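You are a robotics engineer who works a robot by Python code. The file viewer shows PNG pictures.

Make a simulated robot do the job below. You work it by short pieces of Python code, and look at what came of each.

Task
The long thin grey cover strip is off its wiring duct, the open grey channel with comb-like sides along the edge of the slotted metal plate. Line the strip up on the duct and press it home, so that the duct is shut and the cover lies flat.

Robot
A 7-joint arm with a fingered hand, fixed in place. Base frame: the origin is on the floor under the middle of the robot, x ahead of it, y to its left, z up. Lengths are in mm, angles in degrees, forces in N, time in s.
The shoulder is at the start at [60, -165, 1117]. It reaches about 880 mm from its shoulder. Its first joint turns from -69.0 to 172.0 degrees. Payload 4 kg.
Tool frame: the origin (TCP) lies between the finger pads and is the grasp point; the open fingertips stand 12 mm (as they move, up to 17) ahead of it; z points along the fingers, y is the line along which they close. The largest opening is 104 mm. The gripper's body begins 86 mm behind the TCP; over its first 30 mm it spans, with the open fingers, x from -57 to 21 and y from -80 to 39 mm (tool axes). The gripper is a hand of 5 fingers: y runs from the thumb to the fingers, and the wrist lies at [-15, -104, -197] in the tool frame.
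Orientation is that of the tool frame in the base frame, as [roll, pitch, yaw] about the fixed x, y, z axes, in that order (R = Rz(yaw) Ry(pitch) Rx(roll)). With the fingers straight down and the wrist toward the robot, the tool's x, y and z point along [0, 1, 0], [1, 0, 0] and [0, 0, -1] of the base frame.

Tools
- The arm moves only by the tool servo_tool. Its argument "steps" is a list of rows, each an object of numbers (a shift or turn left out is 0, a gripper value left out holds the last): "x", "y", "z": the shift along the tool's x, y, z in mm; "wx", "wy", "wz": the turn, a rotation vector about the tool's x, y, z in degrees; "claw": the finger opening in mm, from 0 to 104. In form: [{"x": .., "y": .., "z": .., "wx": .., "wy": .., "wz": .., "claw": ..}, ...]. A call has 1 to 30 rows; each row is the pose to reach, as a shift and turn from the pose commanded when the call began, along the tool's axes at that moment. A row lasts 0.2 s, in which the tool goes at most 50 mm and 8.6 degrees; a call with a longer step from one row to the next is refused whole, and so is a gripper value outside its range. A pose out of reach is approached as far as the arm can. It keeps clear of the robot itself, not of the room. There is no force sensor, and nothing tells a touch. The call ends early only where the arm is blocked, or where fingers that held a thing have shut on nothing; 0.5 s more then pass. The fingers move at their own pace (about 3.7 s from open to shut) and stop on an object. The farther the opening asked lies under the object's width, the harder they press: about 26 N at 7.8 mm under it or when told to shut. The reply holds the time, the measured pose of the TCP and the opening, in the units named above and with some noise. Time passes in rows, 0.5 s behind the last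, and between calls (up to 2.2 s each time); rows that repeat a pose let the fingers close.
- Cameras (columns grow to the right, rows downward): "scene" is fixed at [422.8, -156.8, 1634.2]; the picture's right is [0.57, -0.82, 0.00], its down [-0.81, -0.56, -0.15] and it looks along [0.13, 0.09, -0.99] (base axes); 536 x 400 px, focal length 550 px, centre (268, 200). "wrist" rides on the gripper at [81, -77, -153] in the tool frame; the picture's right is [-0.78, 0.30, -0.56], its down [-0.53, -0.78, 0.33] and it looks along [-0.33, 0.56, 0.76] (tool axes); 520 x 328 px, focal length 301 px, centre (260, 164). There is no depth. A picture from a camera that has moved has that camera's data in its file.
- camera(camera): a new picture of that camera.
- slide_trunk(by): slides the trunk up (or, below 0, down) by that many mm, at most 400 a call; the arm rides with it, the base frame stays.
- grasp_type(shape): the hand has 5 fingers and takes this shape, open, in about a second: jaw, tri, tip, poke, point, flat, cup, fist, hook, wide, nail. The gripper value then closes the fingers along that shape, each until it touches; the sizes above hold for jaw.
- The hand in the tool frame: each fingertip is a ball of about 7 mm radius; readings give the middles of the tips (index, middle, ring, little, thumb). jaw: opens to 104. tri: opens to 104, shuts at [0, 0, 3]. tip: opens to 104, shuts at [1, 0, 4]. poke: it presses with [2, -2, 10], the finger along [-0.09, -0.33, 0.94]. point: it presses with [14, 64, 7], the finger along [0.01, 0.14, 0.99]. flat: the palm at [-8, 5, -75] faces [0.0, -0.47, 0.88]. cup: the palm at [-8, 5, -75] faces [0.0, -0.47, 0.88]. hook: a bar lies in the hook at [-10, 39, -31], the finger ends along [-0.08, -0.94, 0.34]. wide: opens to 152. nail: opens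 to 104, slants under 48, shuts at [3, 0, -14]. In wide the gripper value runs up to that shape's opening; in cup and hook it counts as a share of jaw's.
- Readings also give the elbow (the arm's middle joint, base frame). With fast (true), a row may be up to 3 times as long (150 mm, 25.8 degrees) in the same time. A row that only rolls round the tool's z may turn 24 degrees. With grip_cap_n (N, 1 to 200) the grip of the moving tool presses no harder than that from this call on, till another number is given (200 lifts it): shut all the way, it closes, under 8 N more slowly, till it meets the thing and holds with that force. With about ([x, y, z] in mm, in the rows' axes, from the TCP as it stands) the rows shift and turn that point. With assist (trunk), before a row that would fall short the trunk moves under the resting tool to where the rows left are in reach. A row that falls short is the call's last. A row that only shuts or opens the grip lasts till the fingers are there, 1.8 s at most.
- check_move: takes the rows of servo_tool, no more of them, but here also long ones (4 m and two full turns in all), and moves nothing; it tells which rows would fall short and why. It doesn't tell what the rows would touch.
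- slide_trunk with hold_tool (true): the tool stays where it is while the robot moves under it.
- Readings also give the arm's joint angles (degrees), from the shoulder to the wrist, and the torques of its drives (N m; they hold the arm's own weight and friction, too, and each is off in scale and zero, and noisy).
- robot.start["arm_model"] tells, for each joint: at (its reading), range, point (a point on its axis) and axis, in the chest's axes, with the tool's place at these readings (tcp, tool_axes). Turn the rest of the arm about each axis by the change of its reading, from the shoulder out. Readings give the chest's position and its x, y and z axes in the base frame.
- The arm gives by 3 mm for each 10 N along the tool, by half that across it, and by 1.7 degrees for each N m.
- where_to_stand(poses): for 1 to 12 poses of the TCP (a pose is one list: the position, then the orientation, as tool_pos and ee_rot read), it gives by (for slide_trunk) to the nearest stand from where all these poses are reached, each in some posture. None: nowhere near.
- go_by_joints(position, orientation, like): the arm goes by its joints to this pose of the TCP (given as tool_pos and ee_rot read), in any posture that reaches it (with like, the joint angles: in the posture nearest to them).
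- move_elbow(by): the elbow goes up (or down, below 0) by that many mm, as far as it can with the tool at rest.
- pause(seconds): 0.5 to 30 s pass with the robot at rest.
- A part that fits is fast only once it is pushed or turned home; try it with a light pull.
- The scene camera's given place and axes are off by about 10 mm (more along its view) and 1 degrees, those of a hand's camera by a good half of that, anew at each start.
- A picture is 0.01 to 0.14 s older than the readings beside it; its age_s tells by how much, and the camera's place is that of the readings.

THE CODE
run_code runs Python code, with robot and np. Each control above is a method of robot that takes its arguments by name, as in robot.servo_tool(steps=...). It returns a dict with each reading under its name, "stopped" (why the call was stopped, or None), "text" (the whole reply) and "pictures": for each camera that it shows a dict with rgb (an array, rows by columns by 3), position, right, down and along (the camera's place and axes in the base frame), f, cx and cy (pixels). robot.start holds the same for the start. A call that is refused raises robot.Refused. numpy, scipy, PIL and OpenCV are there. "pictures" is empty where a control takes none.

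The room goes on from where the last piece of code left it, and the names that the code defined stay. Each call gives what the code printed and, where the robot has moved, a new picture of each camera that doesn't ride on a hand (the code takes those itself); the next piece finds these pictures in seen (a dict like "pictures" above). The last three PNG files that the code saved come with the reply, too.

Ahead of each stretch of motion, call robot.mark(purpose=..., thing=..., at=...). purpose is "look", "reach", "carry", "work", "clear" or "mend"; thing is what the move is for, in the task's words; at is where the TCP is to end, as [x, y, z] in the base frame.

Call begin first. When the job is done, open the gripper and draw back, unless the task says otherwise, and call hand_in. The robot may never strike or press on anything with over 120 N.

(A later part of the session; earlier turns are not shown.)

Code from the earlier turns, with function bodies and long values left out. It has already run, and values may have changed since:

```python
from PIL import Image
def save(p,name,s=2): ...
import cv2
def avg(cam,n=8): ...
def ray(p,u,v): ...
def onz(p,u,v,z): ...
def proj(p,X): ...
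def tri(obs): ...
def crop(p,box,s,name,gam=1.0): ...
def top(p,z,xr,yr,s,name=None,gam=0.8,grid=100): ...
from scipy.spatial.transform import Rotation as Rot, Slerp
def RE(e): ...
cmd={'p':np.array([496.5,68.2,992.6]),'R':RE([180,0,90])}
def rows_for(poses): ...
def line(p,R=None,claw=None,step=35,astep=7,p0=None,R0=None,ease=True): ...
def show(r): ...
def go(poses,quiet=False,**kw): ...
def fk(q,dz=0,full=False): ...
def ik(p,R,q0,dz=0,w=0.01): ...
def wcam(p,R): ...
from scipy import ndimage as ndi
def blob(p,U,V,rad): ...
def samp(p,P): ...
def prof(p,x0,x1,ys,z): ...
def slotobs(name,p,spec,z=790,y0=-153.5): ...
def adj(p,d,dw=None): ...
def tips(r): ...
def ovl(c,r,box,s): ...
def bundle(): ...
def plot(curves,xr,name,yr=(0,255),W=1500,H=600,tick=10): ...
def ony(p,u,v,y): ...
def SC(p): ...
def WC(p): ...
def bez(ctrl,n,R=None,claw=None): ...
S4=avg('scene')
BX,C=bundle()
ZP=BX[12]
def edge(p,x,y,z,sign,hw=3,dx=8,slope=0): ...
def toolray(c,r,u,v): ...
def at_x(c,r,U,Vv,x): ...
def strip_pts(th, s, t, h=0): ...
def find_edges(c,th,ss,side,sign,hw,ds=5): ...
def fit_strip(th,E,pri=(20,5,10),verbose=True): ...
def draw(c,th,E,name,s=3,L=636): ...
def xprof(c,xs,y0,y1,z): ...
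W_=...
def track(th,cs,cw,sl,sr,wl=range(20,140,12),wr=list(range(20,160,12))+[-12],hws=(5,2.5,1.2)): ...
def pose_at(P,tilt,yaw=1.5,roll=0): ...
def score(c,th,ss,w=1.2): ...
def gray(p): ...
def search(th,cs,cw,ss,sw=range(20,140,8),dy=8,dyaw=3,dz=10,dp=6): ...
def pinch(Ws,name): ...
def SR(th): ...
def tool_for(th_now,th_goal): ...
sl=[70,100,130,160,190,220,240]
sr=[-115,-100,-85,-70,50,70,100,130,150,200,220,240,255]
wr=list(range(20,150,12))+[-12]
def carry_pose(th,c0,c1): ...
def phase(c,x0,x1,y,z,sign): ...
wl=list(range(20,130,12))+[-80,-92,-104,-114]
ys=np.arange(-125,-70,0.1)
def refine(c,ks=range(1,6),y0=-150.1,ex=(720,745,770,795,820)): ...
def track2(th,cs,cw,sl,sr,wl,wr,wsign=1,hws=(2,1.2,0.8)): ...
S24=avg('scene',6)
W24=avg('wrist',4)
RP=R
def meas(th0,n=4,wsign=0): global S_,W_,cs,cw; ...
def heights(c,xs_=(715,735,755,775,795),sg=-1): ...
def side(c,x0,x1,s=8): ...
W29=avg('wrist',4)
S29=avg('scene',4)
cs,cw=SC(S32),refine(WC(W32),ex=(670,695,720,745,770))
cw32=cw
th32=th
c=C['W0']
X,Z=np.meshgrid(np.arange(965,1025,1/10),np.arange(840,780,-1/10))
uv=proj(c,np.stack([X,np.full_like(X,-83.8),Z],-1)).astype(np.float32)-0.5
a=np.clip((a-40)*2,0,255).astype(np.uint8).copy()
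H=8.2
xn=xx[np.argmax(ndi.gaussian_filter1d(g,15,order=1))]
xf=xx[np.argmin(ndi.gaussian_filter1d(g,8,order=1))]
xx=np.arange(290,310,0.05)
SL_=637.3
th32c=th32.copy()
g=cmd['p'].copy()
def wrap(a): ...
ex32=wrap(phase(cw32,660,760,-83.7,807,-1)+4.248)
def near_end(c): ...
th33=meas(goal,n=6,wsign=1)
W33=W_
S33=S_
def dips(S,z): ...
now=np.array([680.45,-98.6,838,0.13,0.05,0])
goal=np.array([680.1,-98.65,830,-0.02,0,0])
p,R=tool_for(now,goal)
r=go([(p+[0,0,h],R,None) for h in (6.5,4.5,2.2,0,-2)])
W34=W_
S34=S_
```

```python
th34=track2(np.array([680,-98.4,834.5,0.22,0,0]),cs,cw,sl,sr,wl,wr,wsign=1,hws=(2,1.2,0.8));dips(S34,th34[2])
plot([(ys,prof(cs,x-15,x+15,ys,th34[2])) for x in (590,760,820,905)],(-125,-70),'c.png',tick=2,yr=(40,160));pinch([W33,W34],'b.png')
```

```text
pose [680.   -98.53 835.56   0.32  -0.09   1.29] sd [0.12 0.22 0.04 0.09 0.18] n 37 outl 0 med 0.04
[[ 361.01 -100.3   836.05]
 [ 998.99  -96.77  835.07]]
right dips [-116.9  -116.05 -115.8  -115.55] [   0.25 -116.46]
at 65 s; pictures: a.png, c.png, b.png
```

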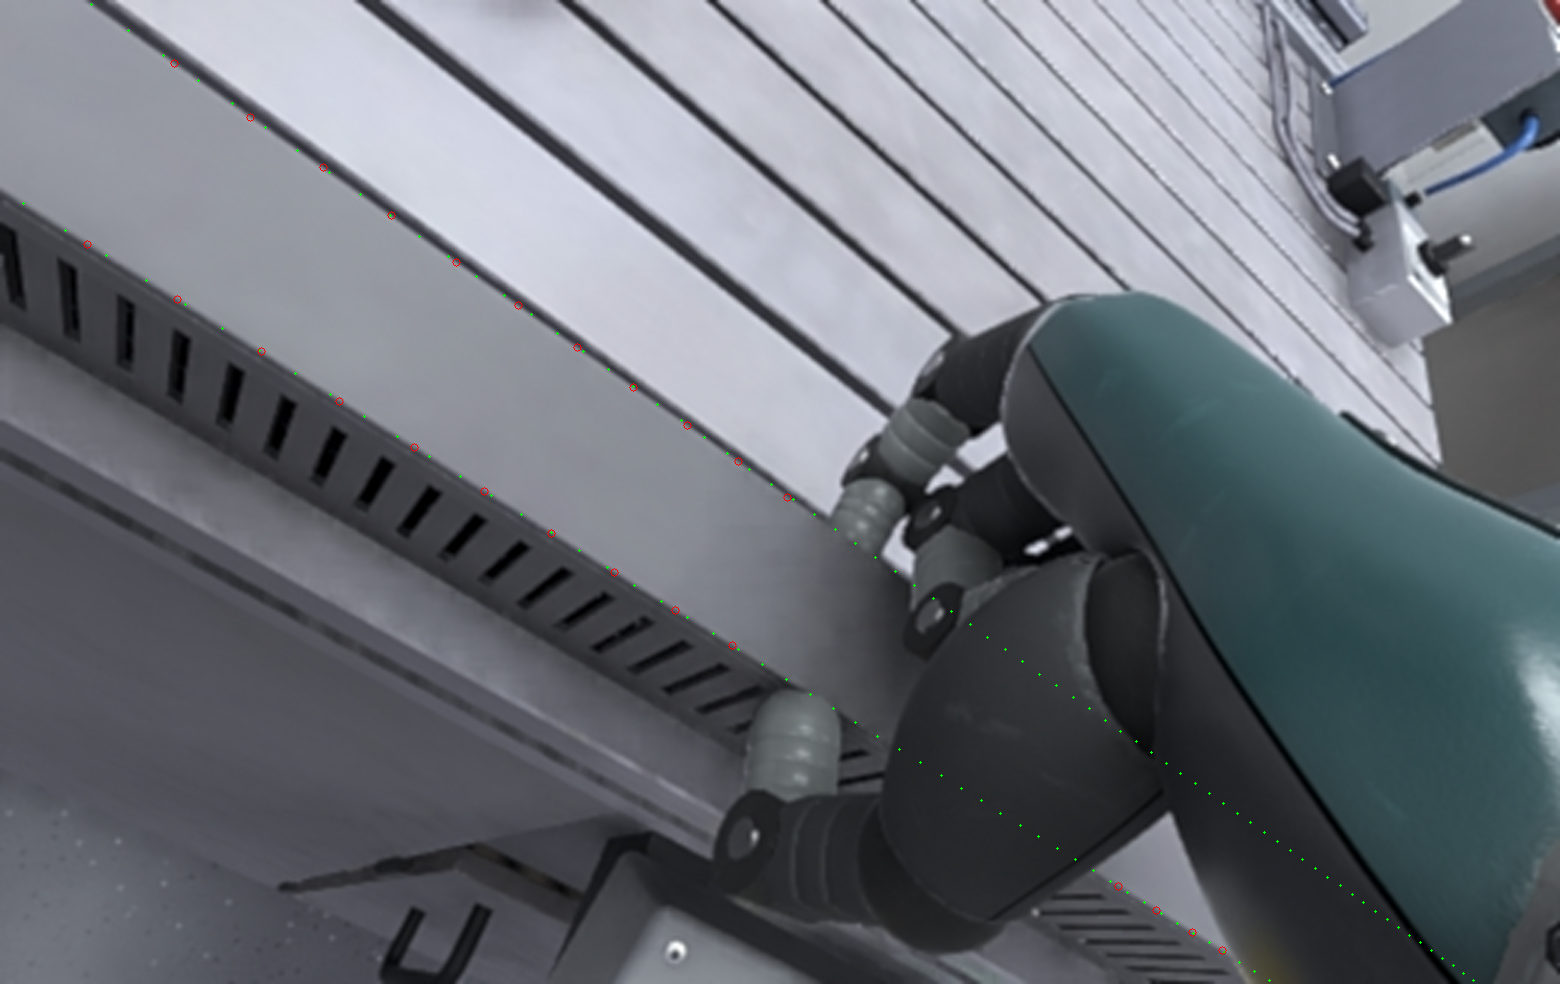

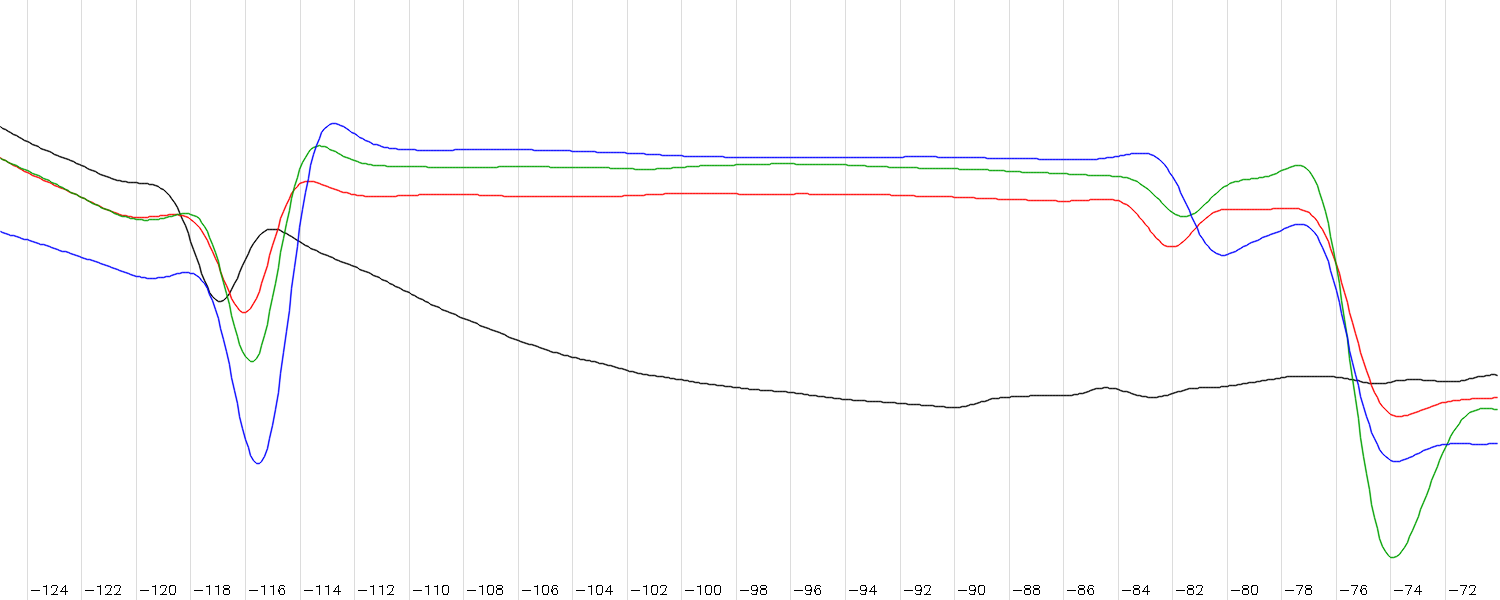

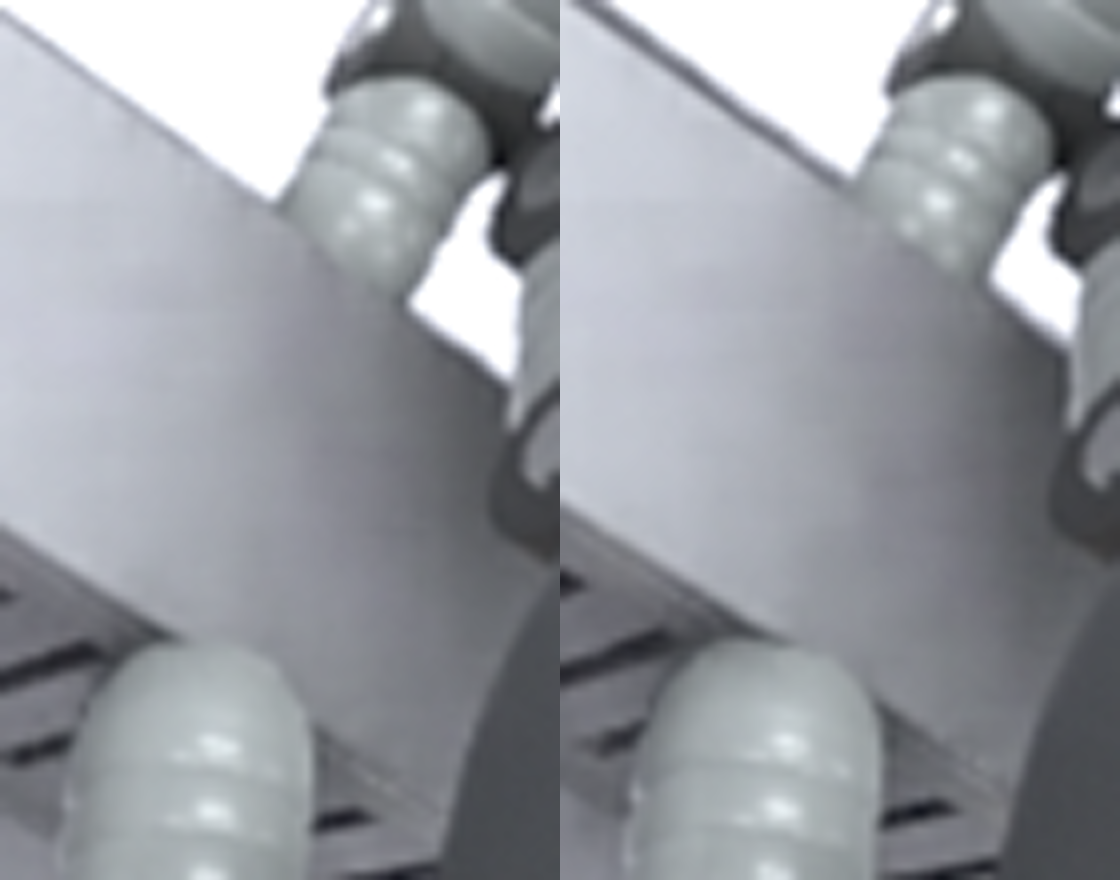

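```python
g=cmd['p'].copy();R0=cmd['R'];R=Rot.from_euler('z',-0.22,degrees=True)*R0
robot.mark(purpose='mend',thing='cover strip',at=[677.5,-99.5,810])
r=go([(g+[0,0,4],R0,None),(g+[0.2,0.1,6.8],R,None)]);r35=r
th35=meas(np.array([680,-98.5,836.5,0.05,0,0]),n=6,wsign=1);near_end(cw);W35=W_;S35=S_;dips(S35,th35[2]);pinch([W33,W34,W35],'b.png')
```

```text
cmd [ 677.9 -100.1  816.2]
stopped None
clock 65.8
tool_pos [676.6, -99.5, 816.7]
ee_rot [178.5, -0.1, 1.3]
opening 28.4
fingertips [[2.1, 20.6, -14.2], [-9.0, -1.6, -59.1], [-24.9, -4.0, -65.8], [-37.1, -5.6, -70.7], [1.8, -21.9, -16.7]]
joint angles [89.9, 2.0, -117.7, 42.5, -99.6, 95.5, -50.5]
joint torques [21.3, 2.65, 3.59, -1.94, -0.62, 0.64, -0.04]
elbow [399.5, -159.4, 1107.0]
chest position [2.7, -2.1, 1117.1]
refine 30 [ 0.    0.03 -0.16 -0.04 -0.07 -0.04] 0.76
pose [680.   -98.58 835.66   0.3   -0.09   1.47] sd [0.12 0.21 0.04 0.08 0.17] n 37 outl 0 med 0.05
[[ 361.   -100.26  836.16]
 [ 999.    -96.91  835.17]]
edge z [ -0.69 835.99]
kin [679.74 -98.8  833.63  -0.12   0.22  -0.03] near end 361.3252947984217
right dips [-116.9 -116.1 -115.9 -115.6] [   0.24 -116.49]
at 66 s; pictures: scene, a.png, b.png
```

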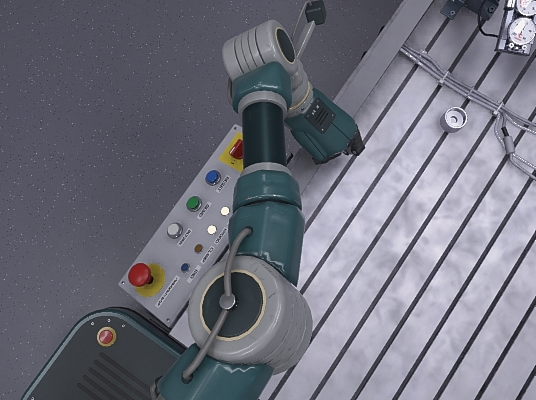

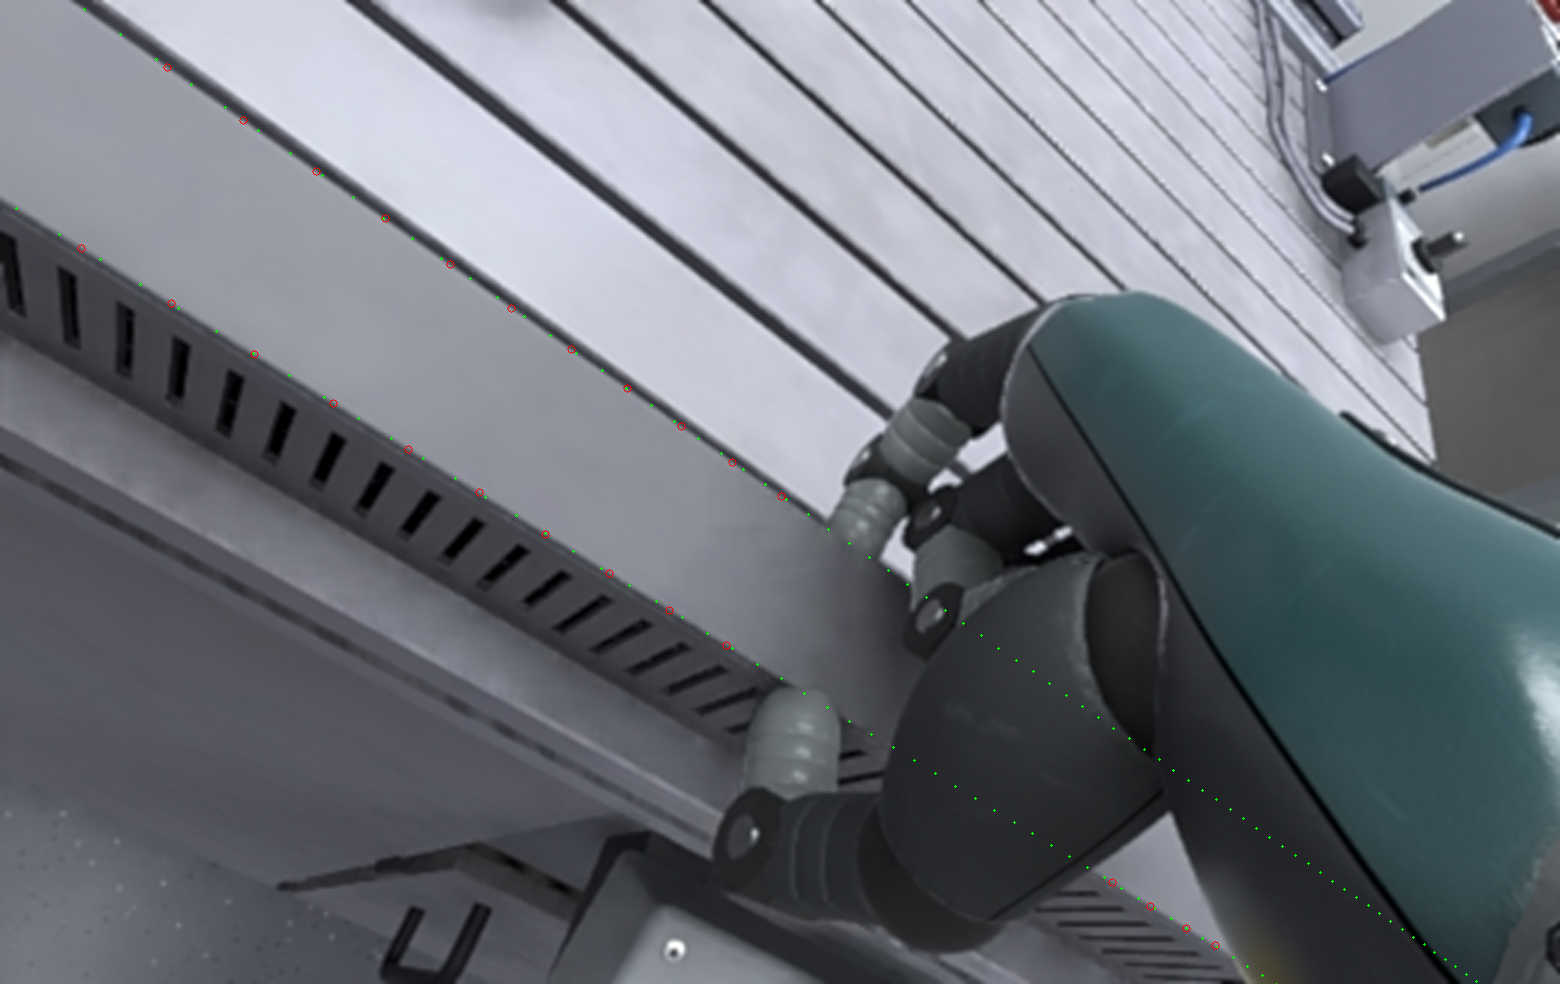

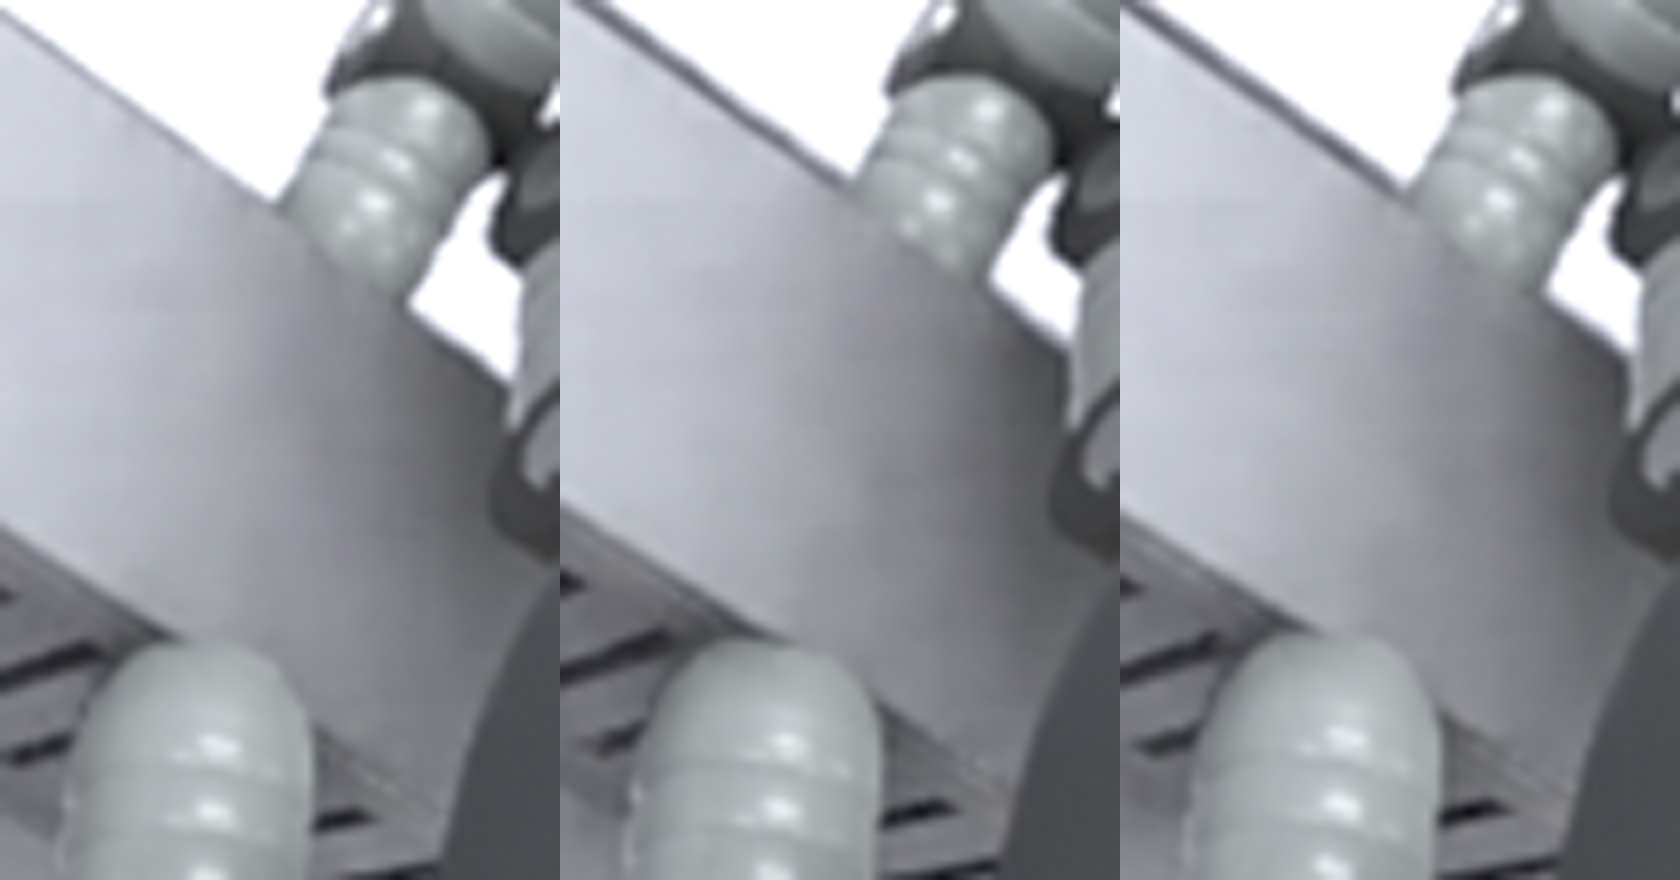

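```python
g=cmd['p'].copy()
r=go([(g+[0,0,1.6],cmd['R'],None)]);r36=r
th36=meas(np.array([680,-98.5,836.8,0.05,0,0]),n=6,wsign=1);near_end(cw);W36=W_;S36=S_;dips(S36,th36[2])
```

```text
cmd [ 677.9 -100.1  817.8]
stopped None
clock 66.3
tool_pos [678.1, -99.4, 819.2]
ee_rot [178.5, -0.1, 1.2]
opening 28.2
fingertips [[2.1, 20.6, -14.2], [-9.0, -1.6, -59.1], [-24.9, -4.0, -65.8], [-37.1, -5.6, -70.7], [3.6, -22.1, -16.3]]
joint angles [90.1, 1.9, -117.6, 42.3, -99.5, 95.7, -50.7]
joint torques [22.73, 2.21, 3.86, -1.65, -0.69, 0.67, -0.1]
elbow [399.6, -158.9, 1108.2]
chest position [3.2, -2.3, 1117.2]
refine 29 [-0.   -0.3  -0.51 -0.04 -0.03 -0.04] 0.77
pose [680.   -98.64 836.92  -0.39  -0.06   2.77] sd [0.15 0.27 0.05 0.1  0.18] n 36 outl 0 med 0.08
[[ 361.01  -96.44  837.25]
 [ 998.99 -100.83  836.6 ]]
edge z [  0.71 837.75]
kin [680.8  -98.83 835.6   -0.1    0.19  -0.01] near end 362.256453689263
right dips [-115.95 -117.15 -117.65 -118.55] [  -0.46 -116.61]
at 66 s; pictures: scene, a.png
```

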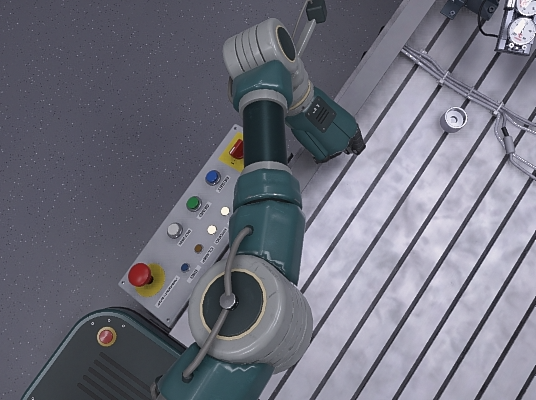

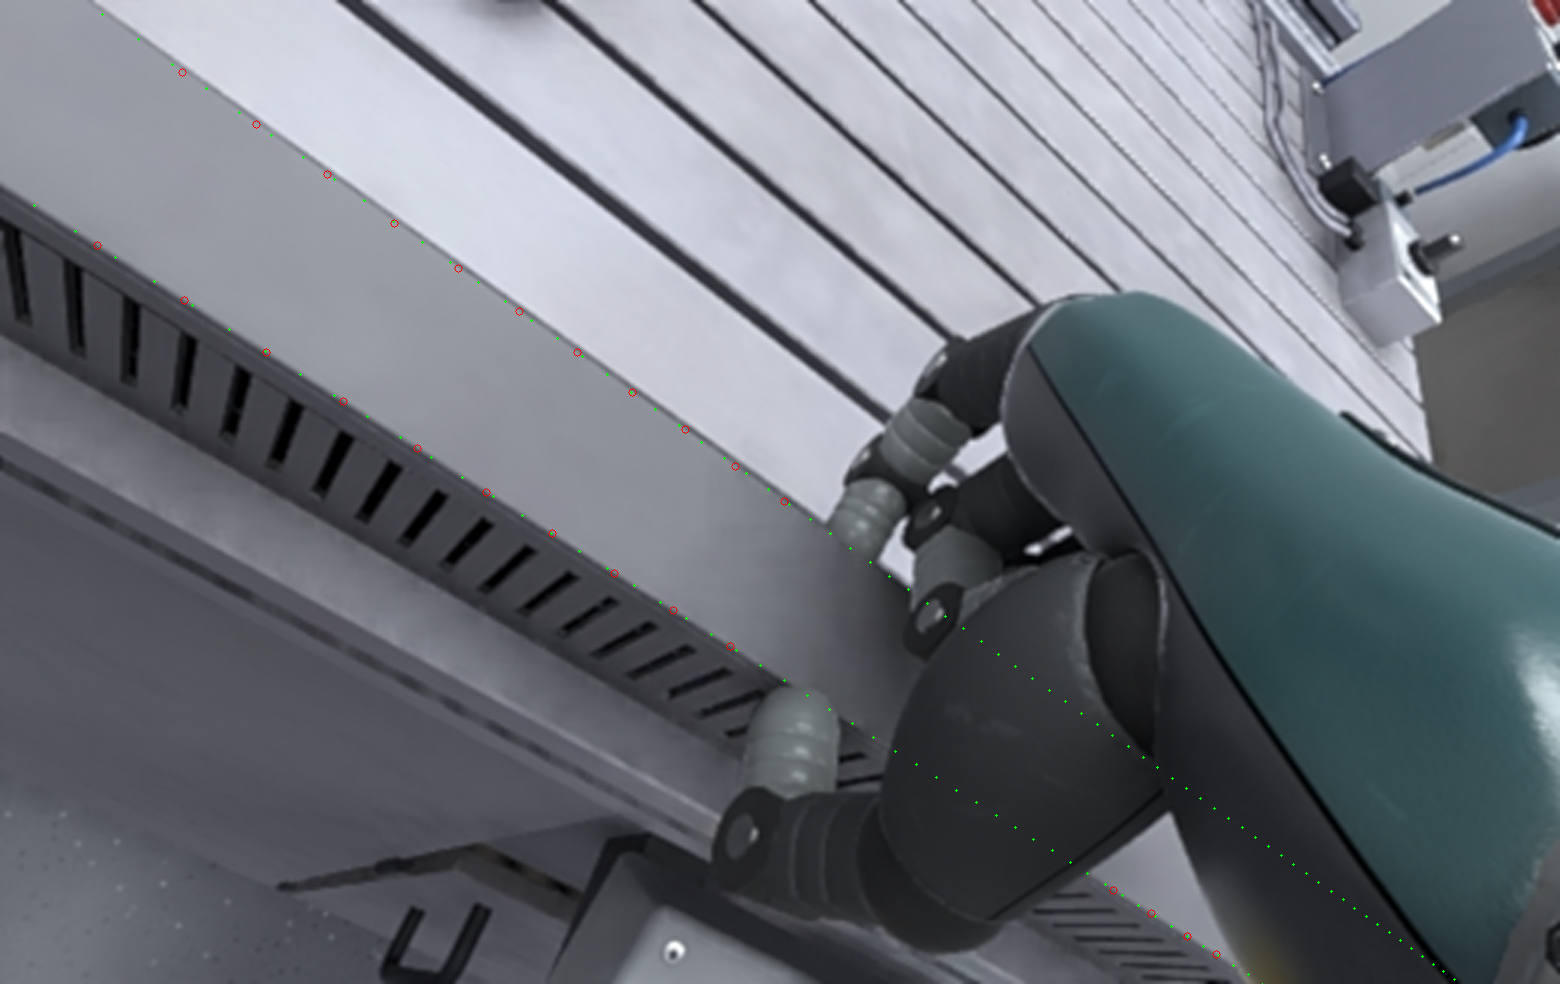

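```python
th36b=meas(th36,n=4,wsign=0);dips(S_,th36[2])
now=np.array([680.9,-98.9,836.9,th36b[3]-0.02,0,1.3]);goal=np.array([680.4,-98.65,836.8,-0.02,0,0])
p,R=tool_for(now,goal);g=cmd['p'].copy();s_=Slerp([0,1],Rot.concatenate([cmd['R'],R]))
r=go([(g+(p-g)*s,s_(s),None) for s in (0.5,1)]);r37=r
th37=meas(np.array([680,-98.5,836.8,0,0,1]),n=6,wsign=1);near_end(cw);dips(S_,th37[2])
```

```text
refine 29 [-0.   -0.29 -0.5  -0.04 -0.03 -0.04] 0.79
pose [680.   -98.65 837.86  -0.41  -0.11  -0.35] sd [0.18 0.33 0.06 0.13 0.25] n 37 outl 1 med 0.19
[[ 361.01  -96.36  838.5 ]
 [ 998.99 -100.94  837.23]]
edge z [  0.71 837.74]
right dips [-115.95 -117.15 -117.65 -118.55] [  -0.46 -116.61]
cmd [ 677.4 -100.3  817.8]
stopped None
clock 67.1
tool_pos [677.2, -98.9, 817.6]
ee_rot [177.3, 0.0, 1.2]
opening 28.1
fingertips [[2.1, 20.6, -14.2], [-9.0, -1.6, -59.1], [-24.9, -4.0, -65.8], [-37.1, -5.6, -70.7], [3.6, -22.1, -16.3]]
joint angles [90.0, 1.2, -118.2, 41.8, -99.8, 96.4, -50.6]
joint torques [21.77, 1.76, 3.84, -2.32, -0.7, 0.54, -0.17]
elbow [401.1, -154.6, 1107.7]
chest position [3.2, -2.3, 1117.3]
refine 30 [-0.   -0.28  0.12 -0.16 -0.06 -0.  ] 0.8
pose [680.   -98.5  837.7   -1.59  -3.45   0.8 ] sd [0.16 0.55 0.05 0.17 1.52] n 20 outl 3 med 0.43
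[[ 361.7   -89.68  856.89]
 [ 998.3  -107.31  818.51]]
edge z [ -1.3  838.73]
kin [679.31 -97.83 835.96  -0.23   0.15  -1.24] near end 361.1388103643018
right dips [-114.35 -118.8  -120.   -117.15] [  -0.68 -116.53]
at 67 s; pictures: scene, a.png
```

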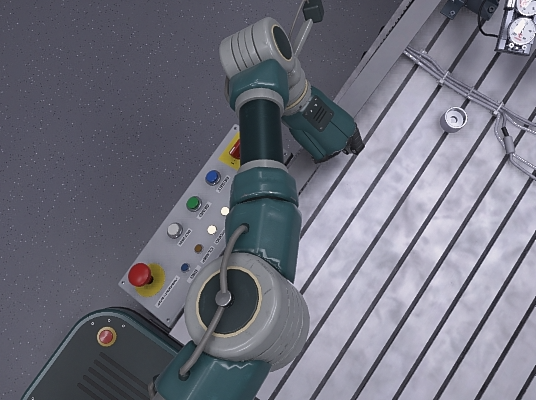

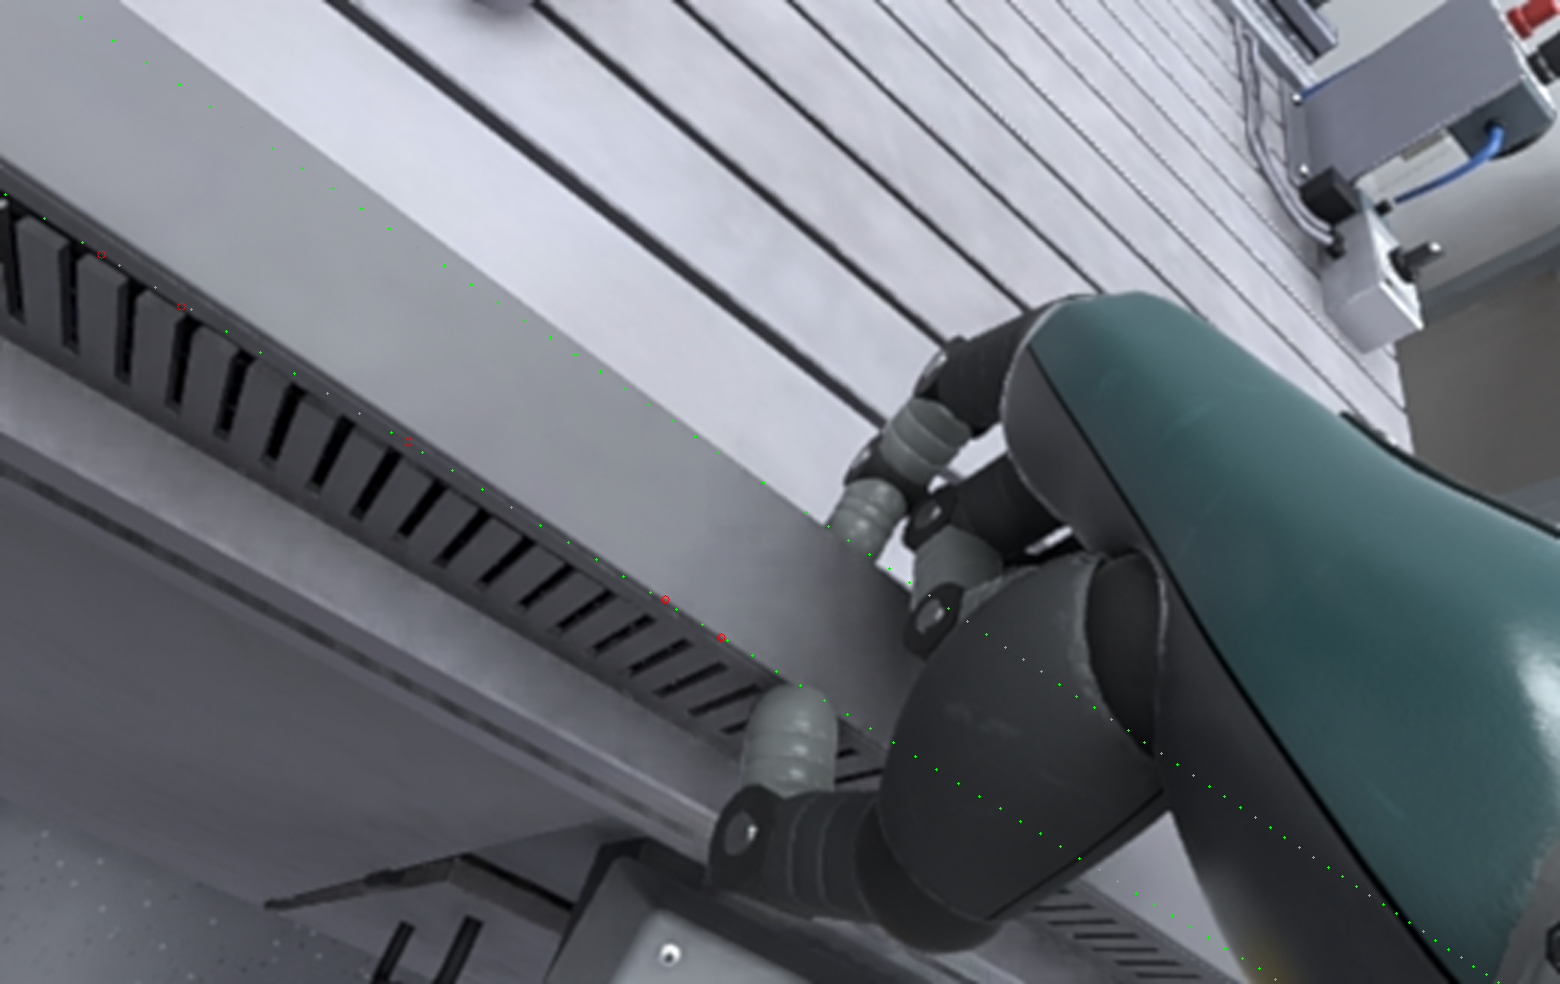

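```python
th=search([680,-98.5,837,-1.6,0,0],cs,cw,[50,70,100,130,160,200,220,240],dy=2,dyaw=1,dz=3,dp=1)
th37=track2(th,cs,cw,sl,sr,wl,wr,wsign=-1)
now=np.array([680.2,th37[1]-0.25,th37[2],th37[3],0,0]);goal=np.array([680.3,-98.65,837,-0.05,0,0])
p,R=tool_for(now,goal);g=cmd['p'].copy();s_=Slerp([0,1],Rot.concatenate([cmd['R'],R]))
assert -2.5<th37[3]<-1 and np.linalg.norm(p-g)<2.5
r=go([(g+(p-g)*s+[0,0,h],s_(s),None) for s,h in ((0.2,0.7),(0.55,0.9),(0.87,0.5),(1,0))]);r38=r
th38=meas(np.array([680,-98.5,837,0,0,0]),n=6,wsign=1);near_end(cw);dips(S_,th38[2]);W38=W_
```

```text
pose [680.   -98.38 836.46  -1.85   0.03   0.58] sd [0.28 0.43 0.07 0.12 0.23] n 41 outl 0 med 0.05
[[ 361.17  -88.07  836.27]
 [ 998.83 -108.68  836.65]]
cmd [ 677.5 -100.4  818.3]
stopped None
clock 68.1
tool_pos [677.0, -99.4, 818.0]
ee_rot [177.1, 0.0, 3.1]
opening 27.9
fingertips [[2.1, 20.6, -14.2], [-9.0, -1.6, -59.1], [-24.9, -4.0, -65.8], [-37.1, -5.6, -70.7], [3.6, -22.1, -16.3]]
joint angles [90.5, 2.1, -118.4, 44.0, -100.5, 95.6, -50.9]
joint torques [21.24, 2.21, 3.86, -1.99, -0.83, 0.54, -0.11]
elbow [401.1, -158.8, 1110.9]
chest position [3.1, -2.1, 1117.3]
refine 29 [-0.   -0.04  0.11  0.04 -0.03  0.  ] 0.86
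pose [680.   -98.51 838.64  -0.12   0.37  -3.37] sd [0.12 0.19 0.04 0.08 0.4 ] n 26 outl 0 med 0.0
[[361.01 -97.83 836.58]
 [998.99 -99.19 840.69]]
edge z [  0.58 837.46]
kin [680.67 -98.39 836.46   1.81   0.2   -1.43] near end 360.91123885356154
right dips [-116.15 -116.55 -116.6  -117.2 ] [  -0.18 -116.36]
at 68 s; pictures: scene, a.png
```

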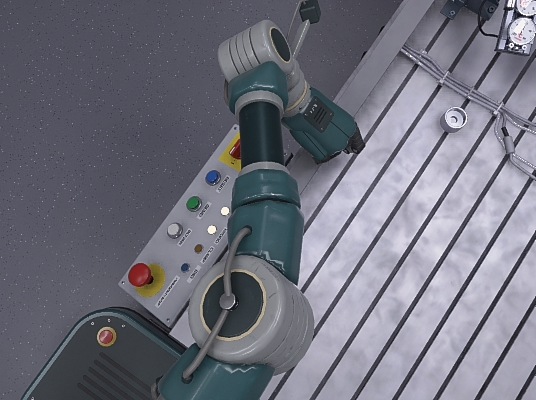

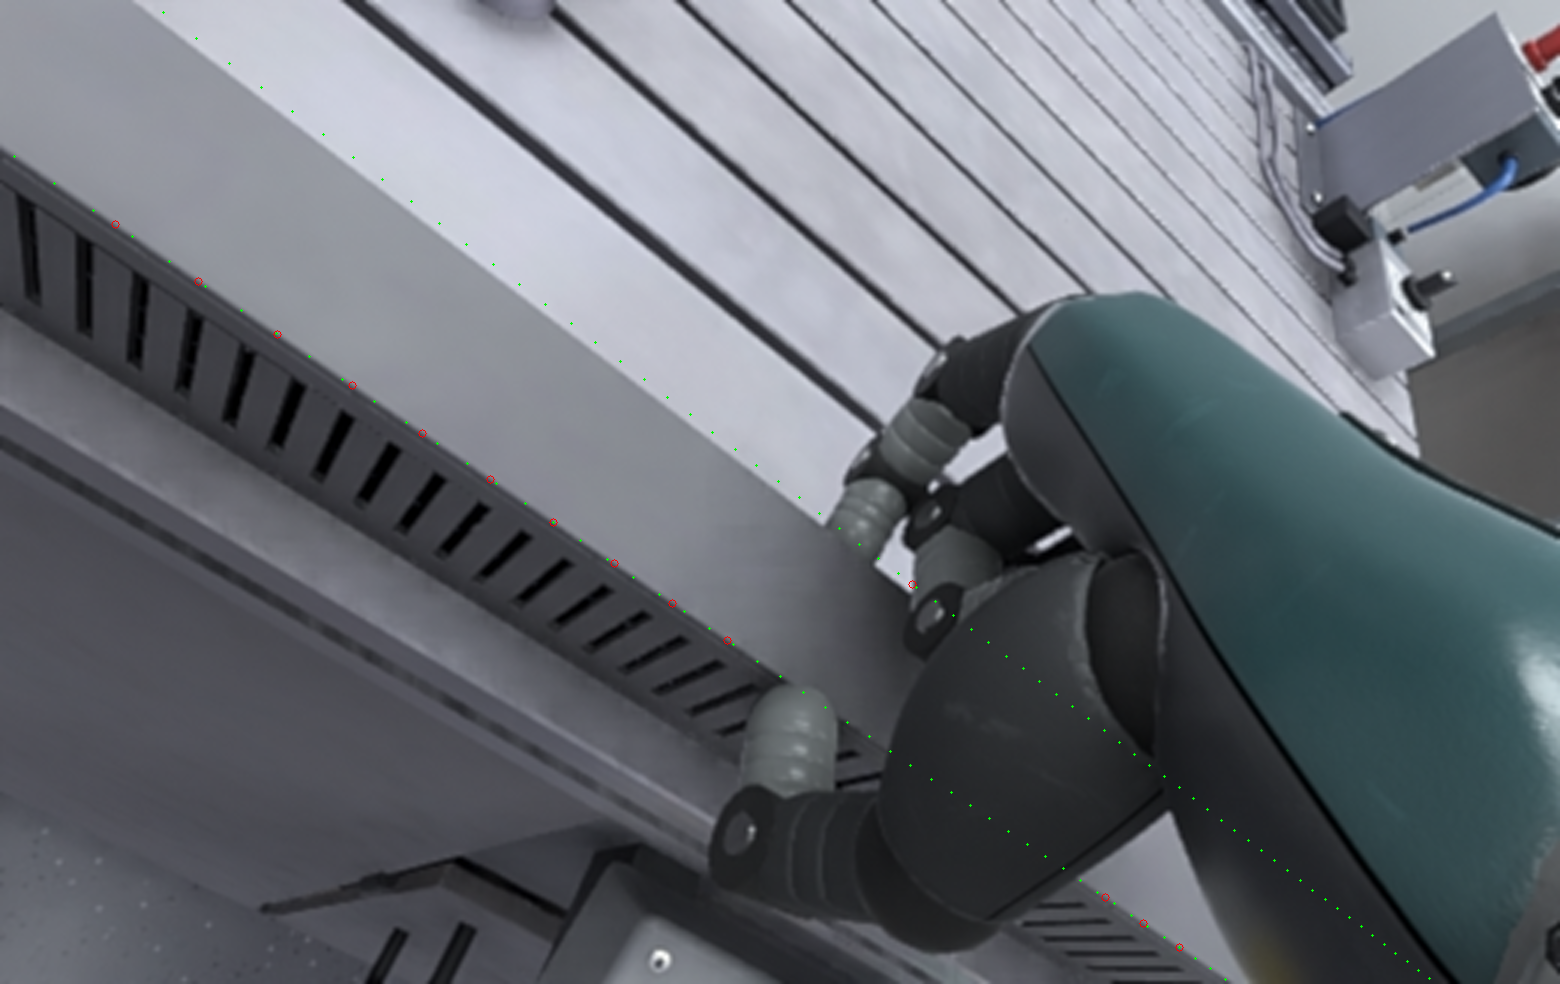

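```python
g=cmd['p'].copy();R=Rot.from_euler('z',0.04,degrees=True)*cmd['R']
robot.mark(purpose='carry',thing='cover strip',at=[677.3,-99.3,810])
r=go([(g+[0.2,0.15,-h],R,None) for h in (1.2,3,5.3,7.5)]);r39=r
th39=meas(np.array([680,-98.5,831,-0.1,0,0]),n=6,wsign=1);near_end(cw);dips(S_,830);W39=W_;S39=S_
Image.fromarray(np.hstack([side(refine(WC(Wk)),750,795) for Wk in (W24,W29,W39)])).save('b.png')
```

```text
cmd [ 677.7 -100.2  810.8]
stopped None
clock 69.3
tool_pos [676.2, -99.5, 812.4]
ee_rot [177.1, 0.0, 3.3]
opening 27.8
fingertips [[1.9, 20.7, -13.4], [-9.0, -1.6, -59.1], [-24.9, -4.0, -65.8], [-37.1, -5.6, -70.7], [3.6, -22.1, -16.3]]
joint angles [89.7, 1.8, -118.6, 43.3, -100.7, 95.0, -51.2]
joint torques [19.51, 1.74, 3.08, -2.1, -0.63, 0.32, -0.21]
elbow [404.4, -158.6, 1106.7]
chest position [2.5, -2.0, 1117.3]
refine 29 [ 0.    0.47 -0.05  0.03 -0.03  0.01] 0.82
pose [680.   -98.2  831.88  -0.08  -0.05   1.11] sd [0.15 0.23 0.05 0.09 0.16] n 36 outl 0 med 0.04
[[361.   -97.74 832.16]
 [999.   -98.67 831.59]]
edge z [  0.09 831.44]
kin [681.1  -98.07 829.94   1.99   0.09  -1.37] near end 361.1591661706358
right dips [-115.9 -116.2 -116.3 -116.8] [  -0.15 -116.07]
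refine 30 [ 0.    0.21 -0.35 -0.04 -0.02  0.  ] 0.76
refine 30 [ 0.    0.05  0.54 -0.15 -0.11 -0.04] 0.83
refine 29 [ 0.    0.47 -0.05  0.03 -0.03  0.01] 0.82
at 69 s; pictures: scene, a.png, b.png
```

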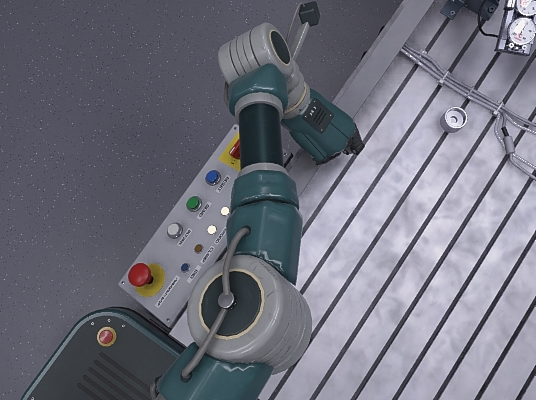

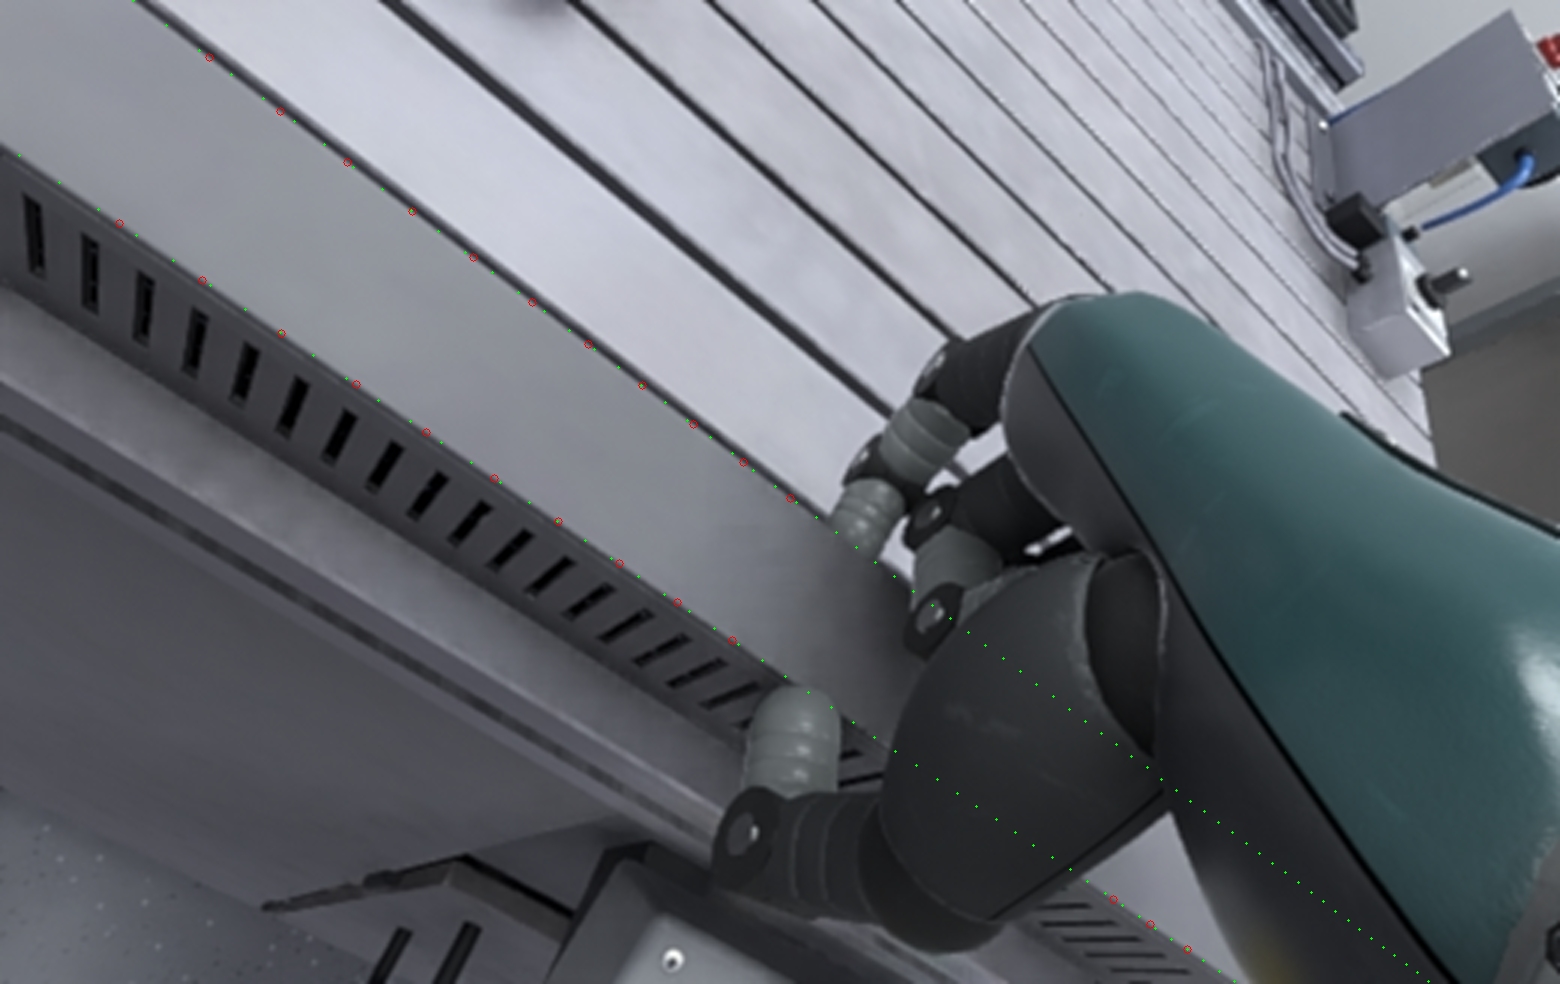

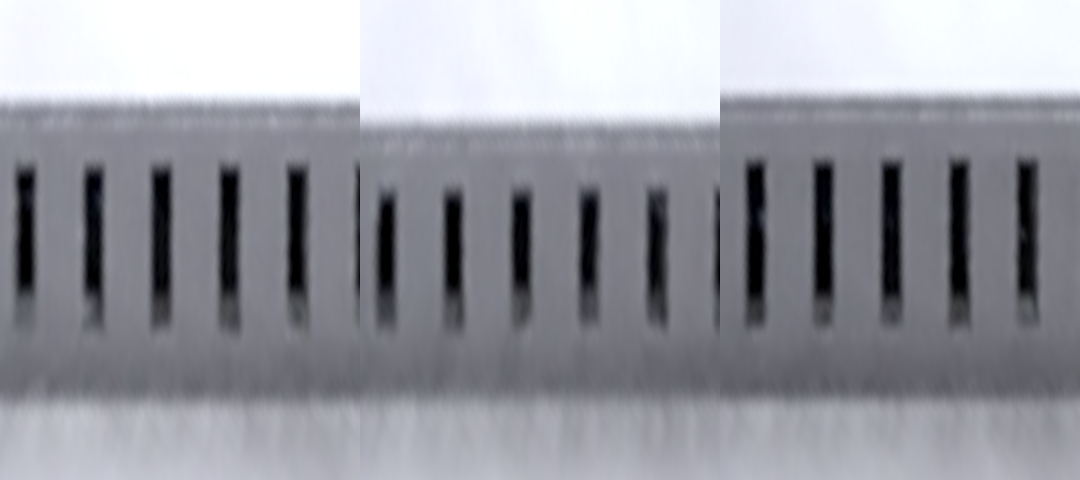

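```python
g=cmd['p'].copy();R=cmd['R']
robot.mark(purpose='work',thing='cover strip',at=[628,-98.6,822])
r=go([(g+[0,0,0.5],R,42),(g+[0,0,8],R,42),(g+[-1,0,16],R,42)],quiet=True)
r=go(bez([cmd['p']+[-8,0,5],[632,-99.7,831],[628,-99.7,827]],8,R=RP,claw=0),grip_cap_n=20);r40=r
def status(n=6):
    global S_,W_,cs,cw
    S_=avg('scene',n);W_=avg('wrist',3);cs=SC(S_);x0=cmd['p'][0];cw=refine(WC(W_),ex=tuple(x0+np.array([40,65,90,115,140])))
    xx=np.arange(350,375,0.05);g=xprof(cs,xx,-110,-88,830)
    o=[]
    for x in (385,420,455,760,820,905):
        yy=np.arange(-120,-112,0.05);gg=ndi.gaussian_filter1d(prof(cs,x-15,x+15,yy,830),6);o.append(yy[np.argmin(gg)])
    print('near end',xx[np.argmin(ndi.gaussian_filter1d(g,8,order=1))].round(2),'dips',np.round(o,2),'heights',heights(cw,xs_=x0+np.array([35,55,75,95,115])))
    return xx,g
c40=status();W40=W_;S40=S_
top(cs,830,(330,450),(-140,-60),8,'b.png',grid=20);plot([c40,(c40[0],xprof(SC(S4),c40[0],-110,-88,830))],(350,375),'c.png',tick=1,yr=(20,180),H=400);save(W_,'a.png',3)
```

```text
cmd [628.  -99.7 827. ]
stopped None
clock 74.1
tool_pos [627.1, -99.5, 826.2]
ee_rot [178.9, 0.3, 1.2]
opening 0.0
fingertips [[4.9, 2.7, -13.4], [-7.8, -3.6, -52.2], [-25.2, -5.3, -60.1], [-36.7, -7.5, -66.7], [3.3, -7.8, -15.7]]
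joint angles [94.4, 10.1, -116.7, 63.8, -98.3, 98.7, -38.9]
joint torques [20.68, 0.96, 5.61, -1.48, -0.48, 0.67, -0.22]
elbow [397.4, -208.8, 1133.4]
chest position [2.8, -2.6, 1117.3]
refine 31 [ 0.    0.29  0.28 -0.04 -0.04  0.04] 0.8
near end 360.2 dips [-116.2  -116.1  -116.55 -116.3  -116.4  -116.8 ] heights [832.17 831.16 -84.  ]
at 74 s; pictures: scene, b.png, c.png, a.png
```

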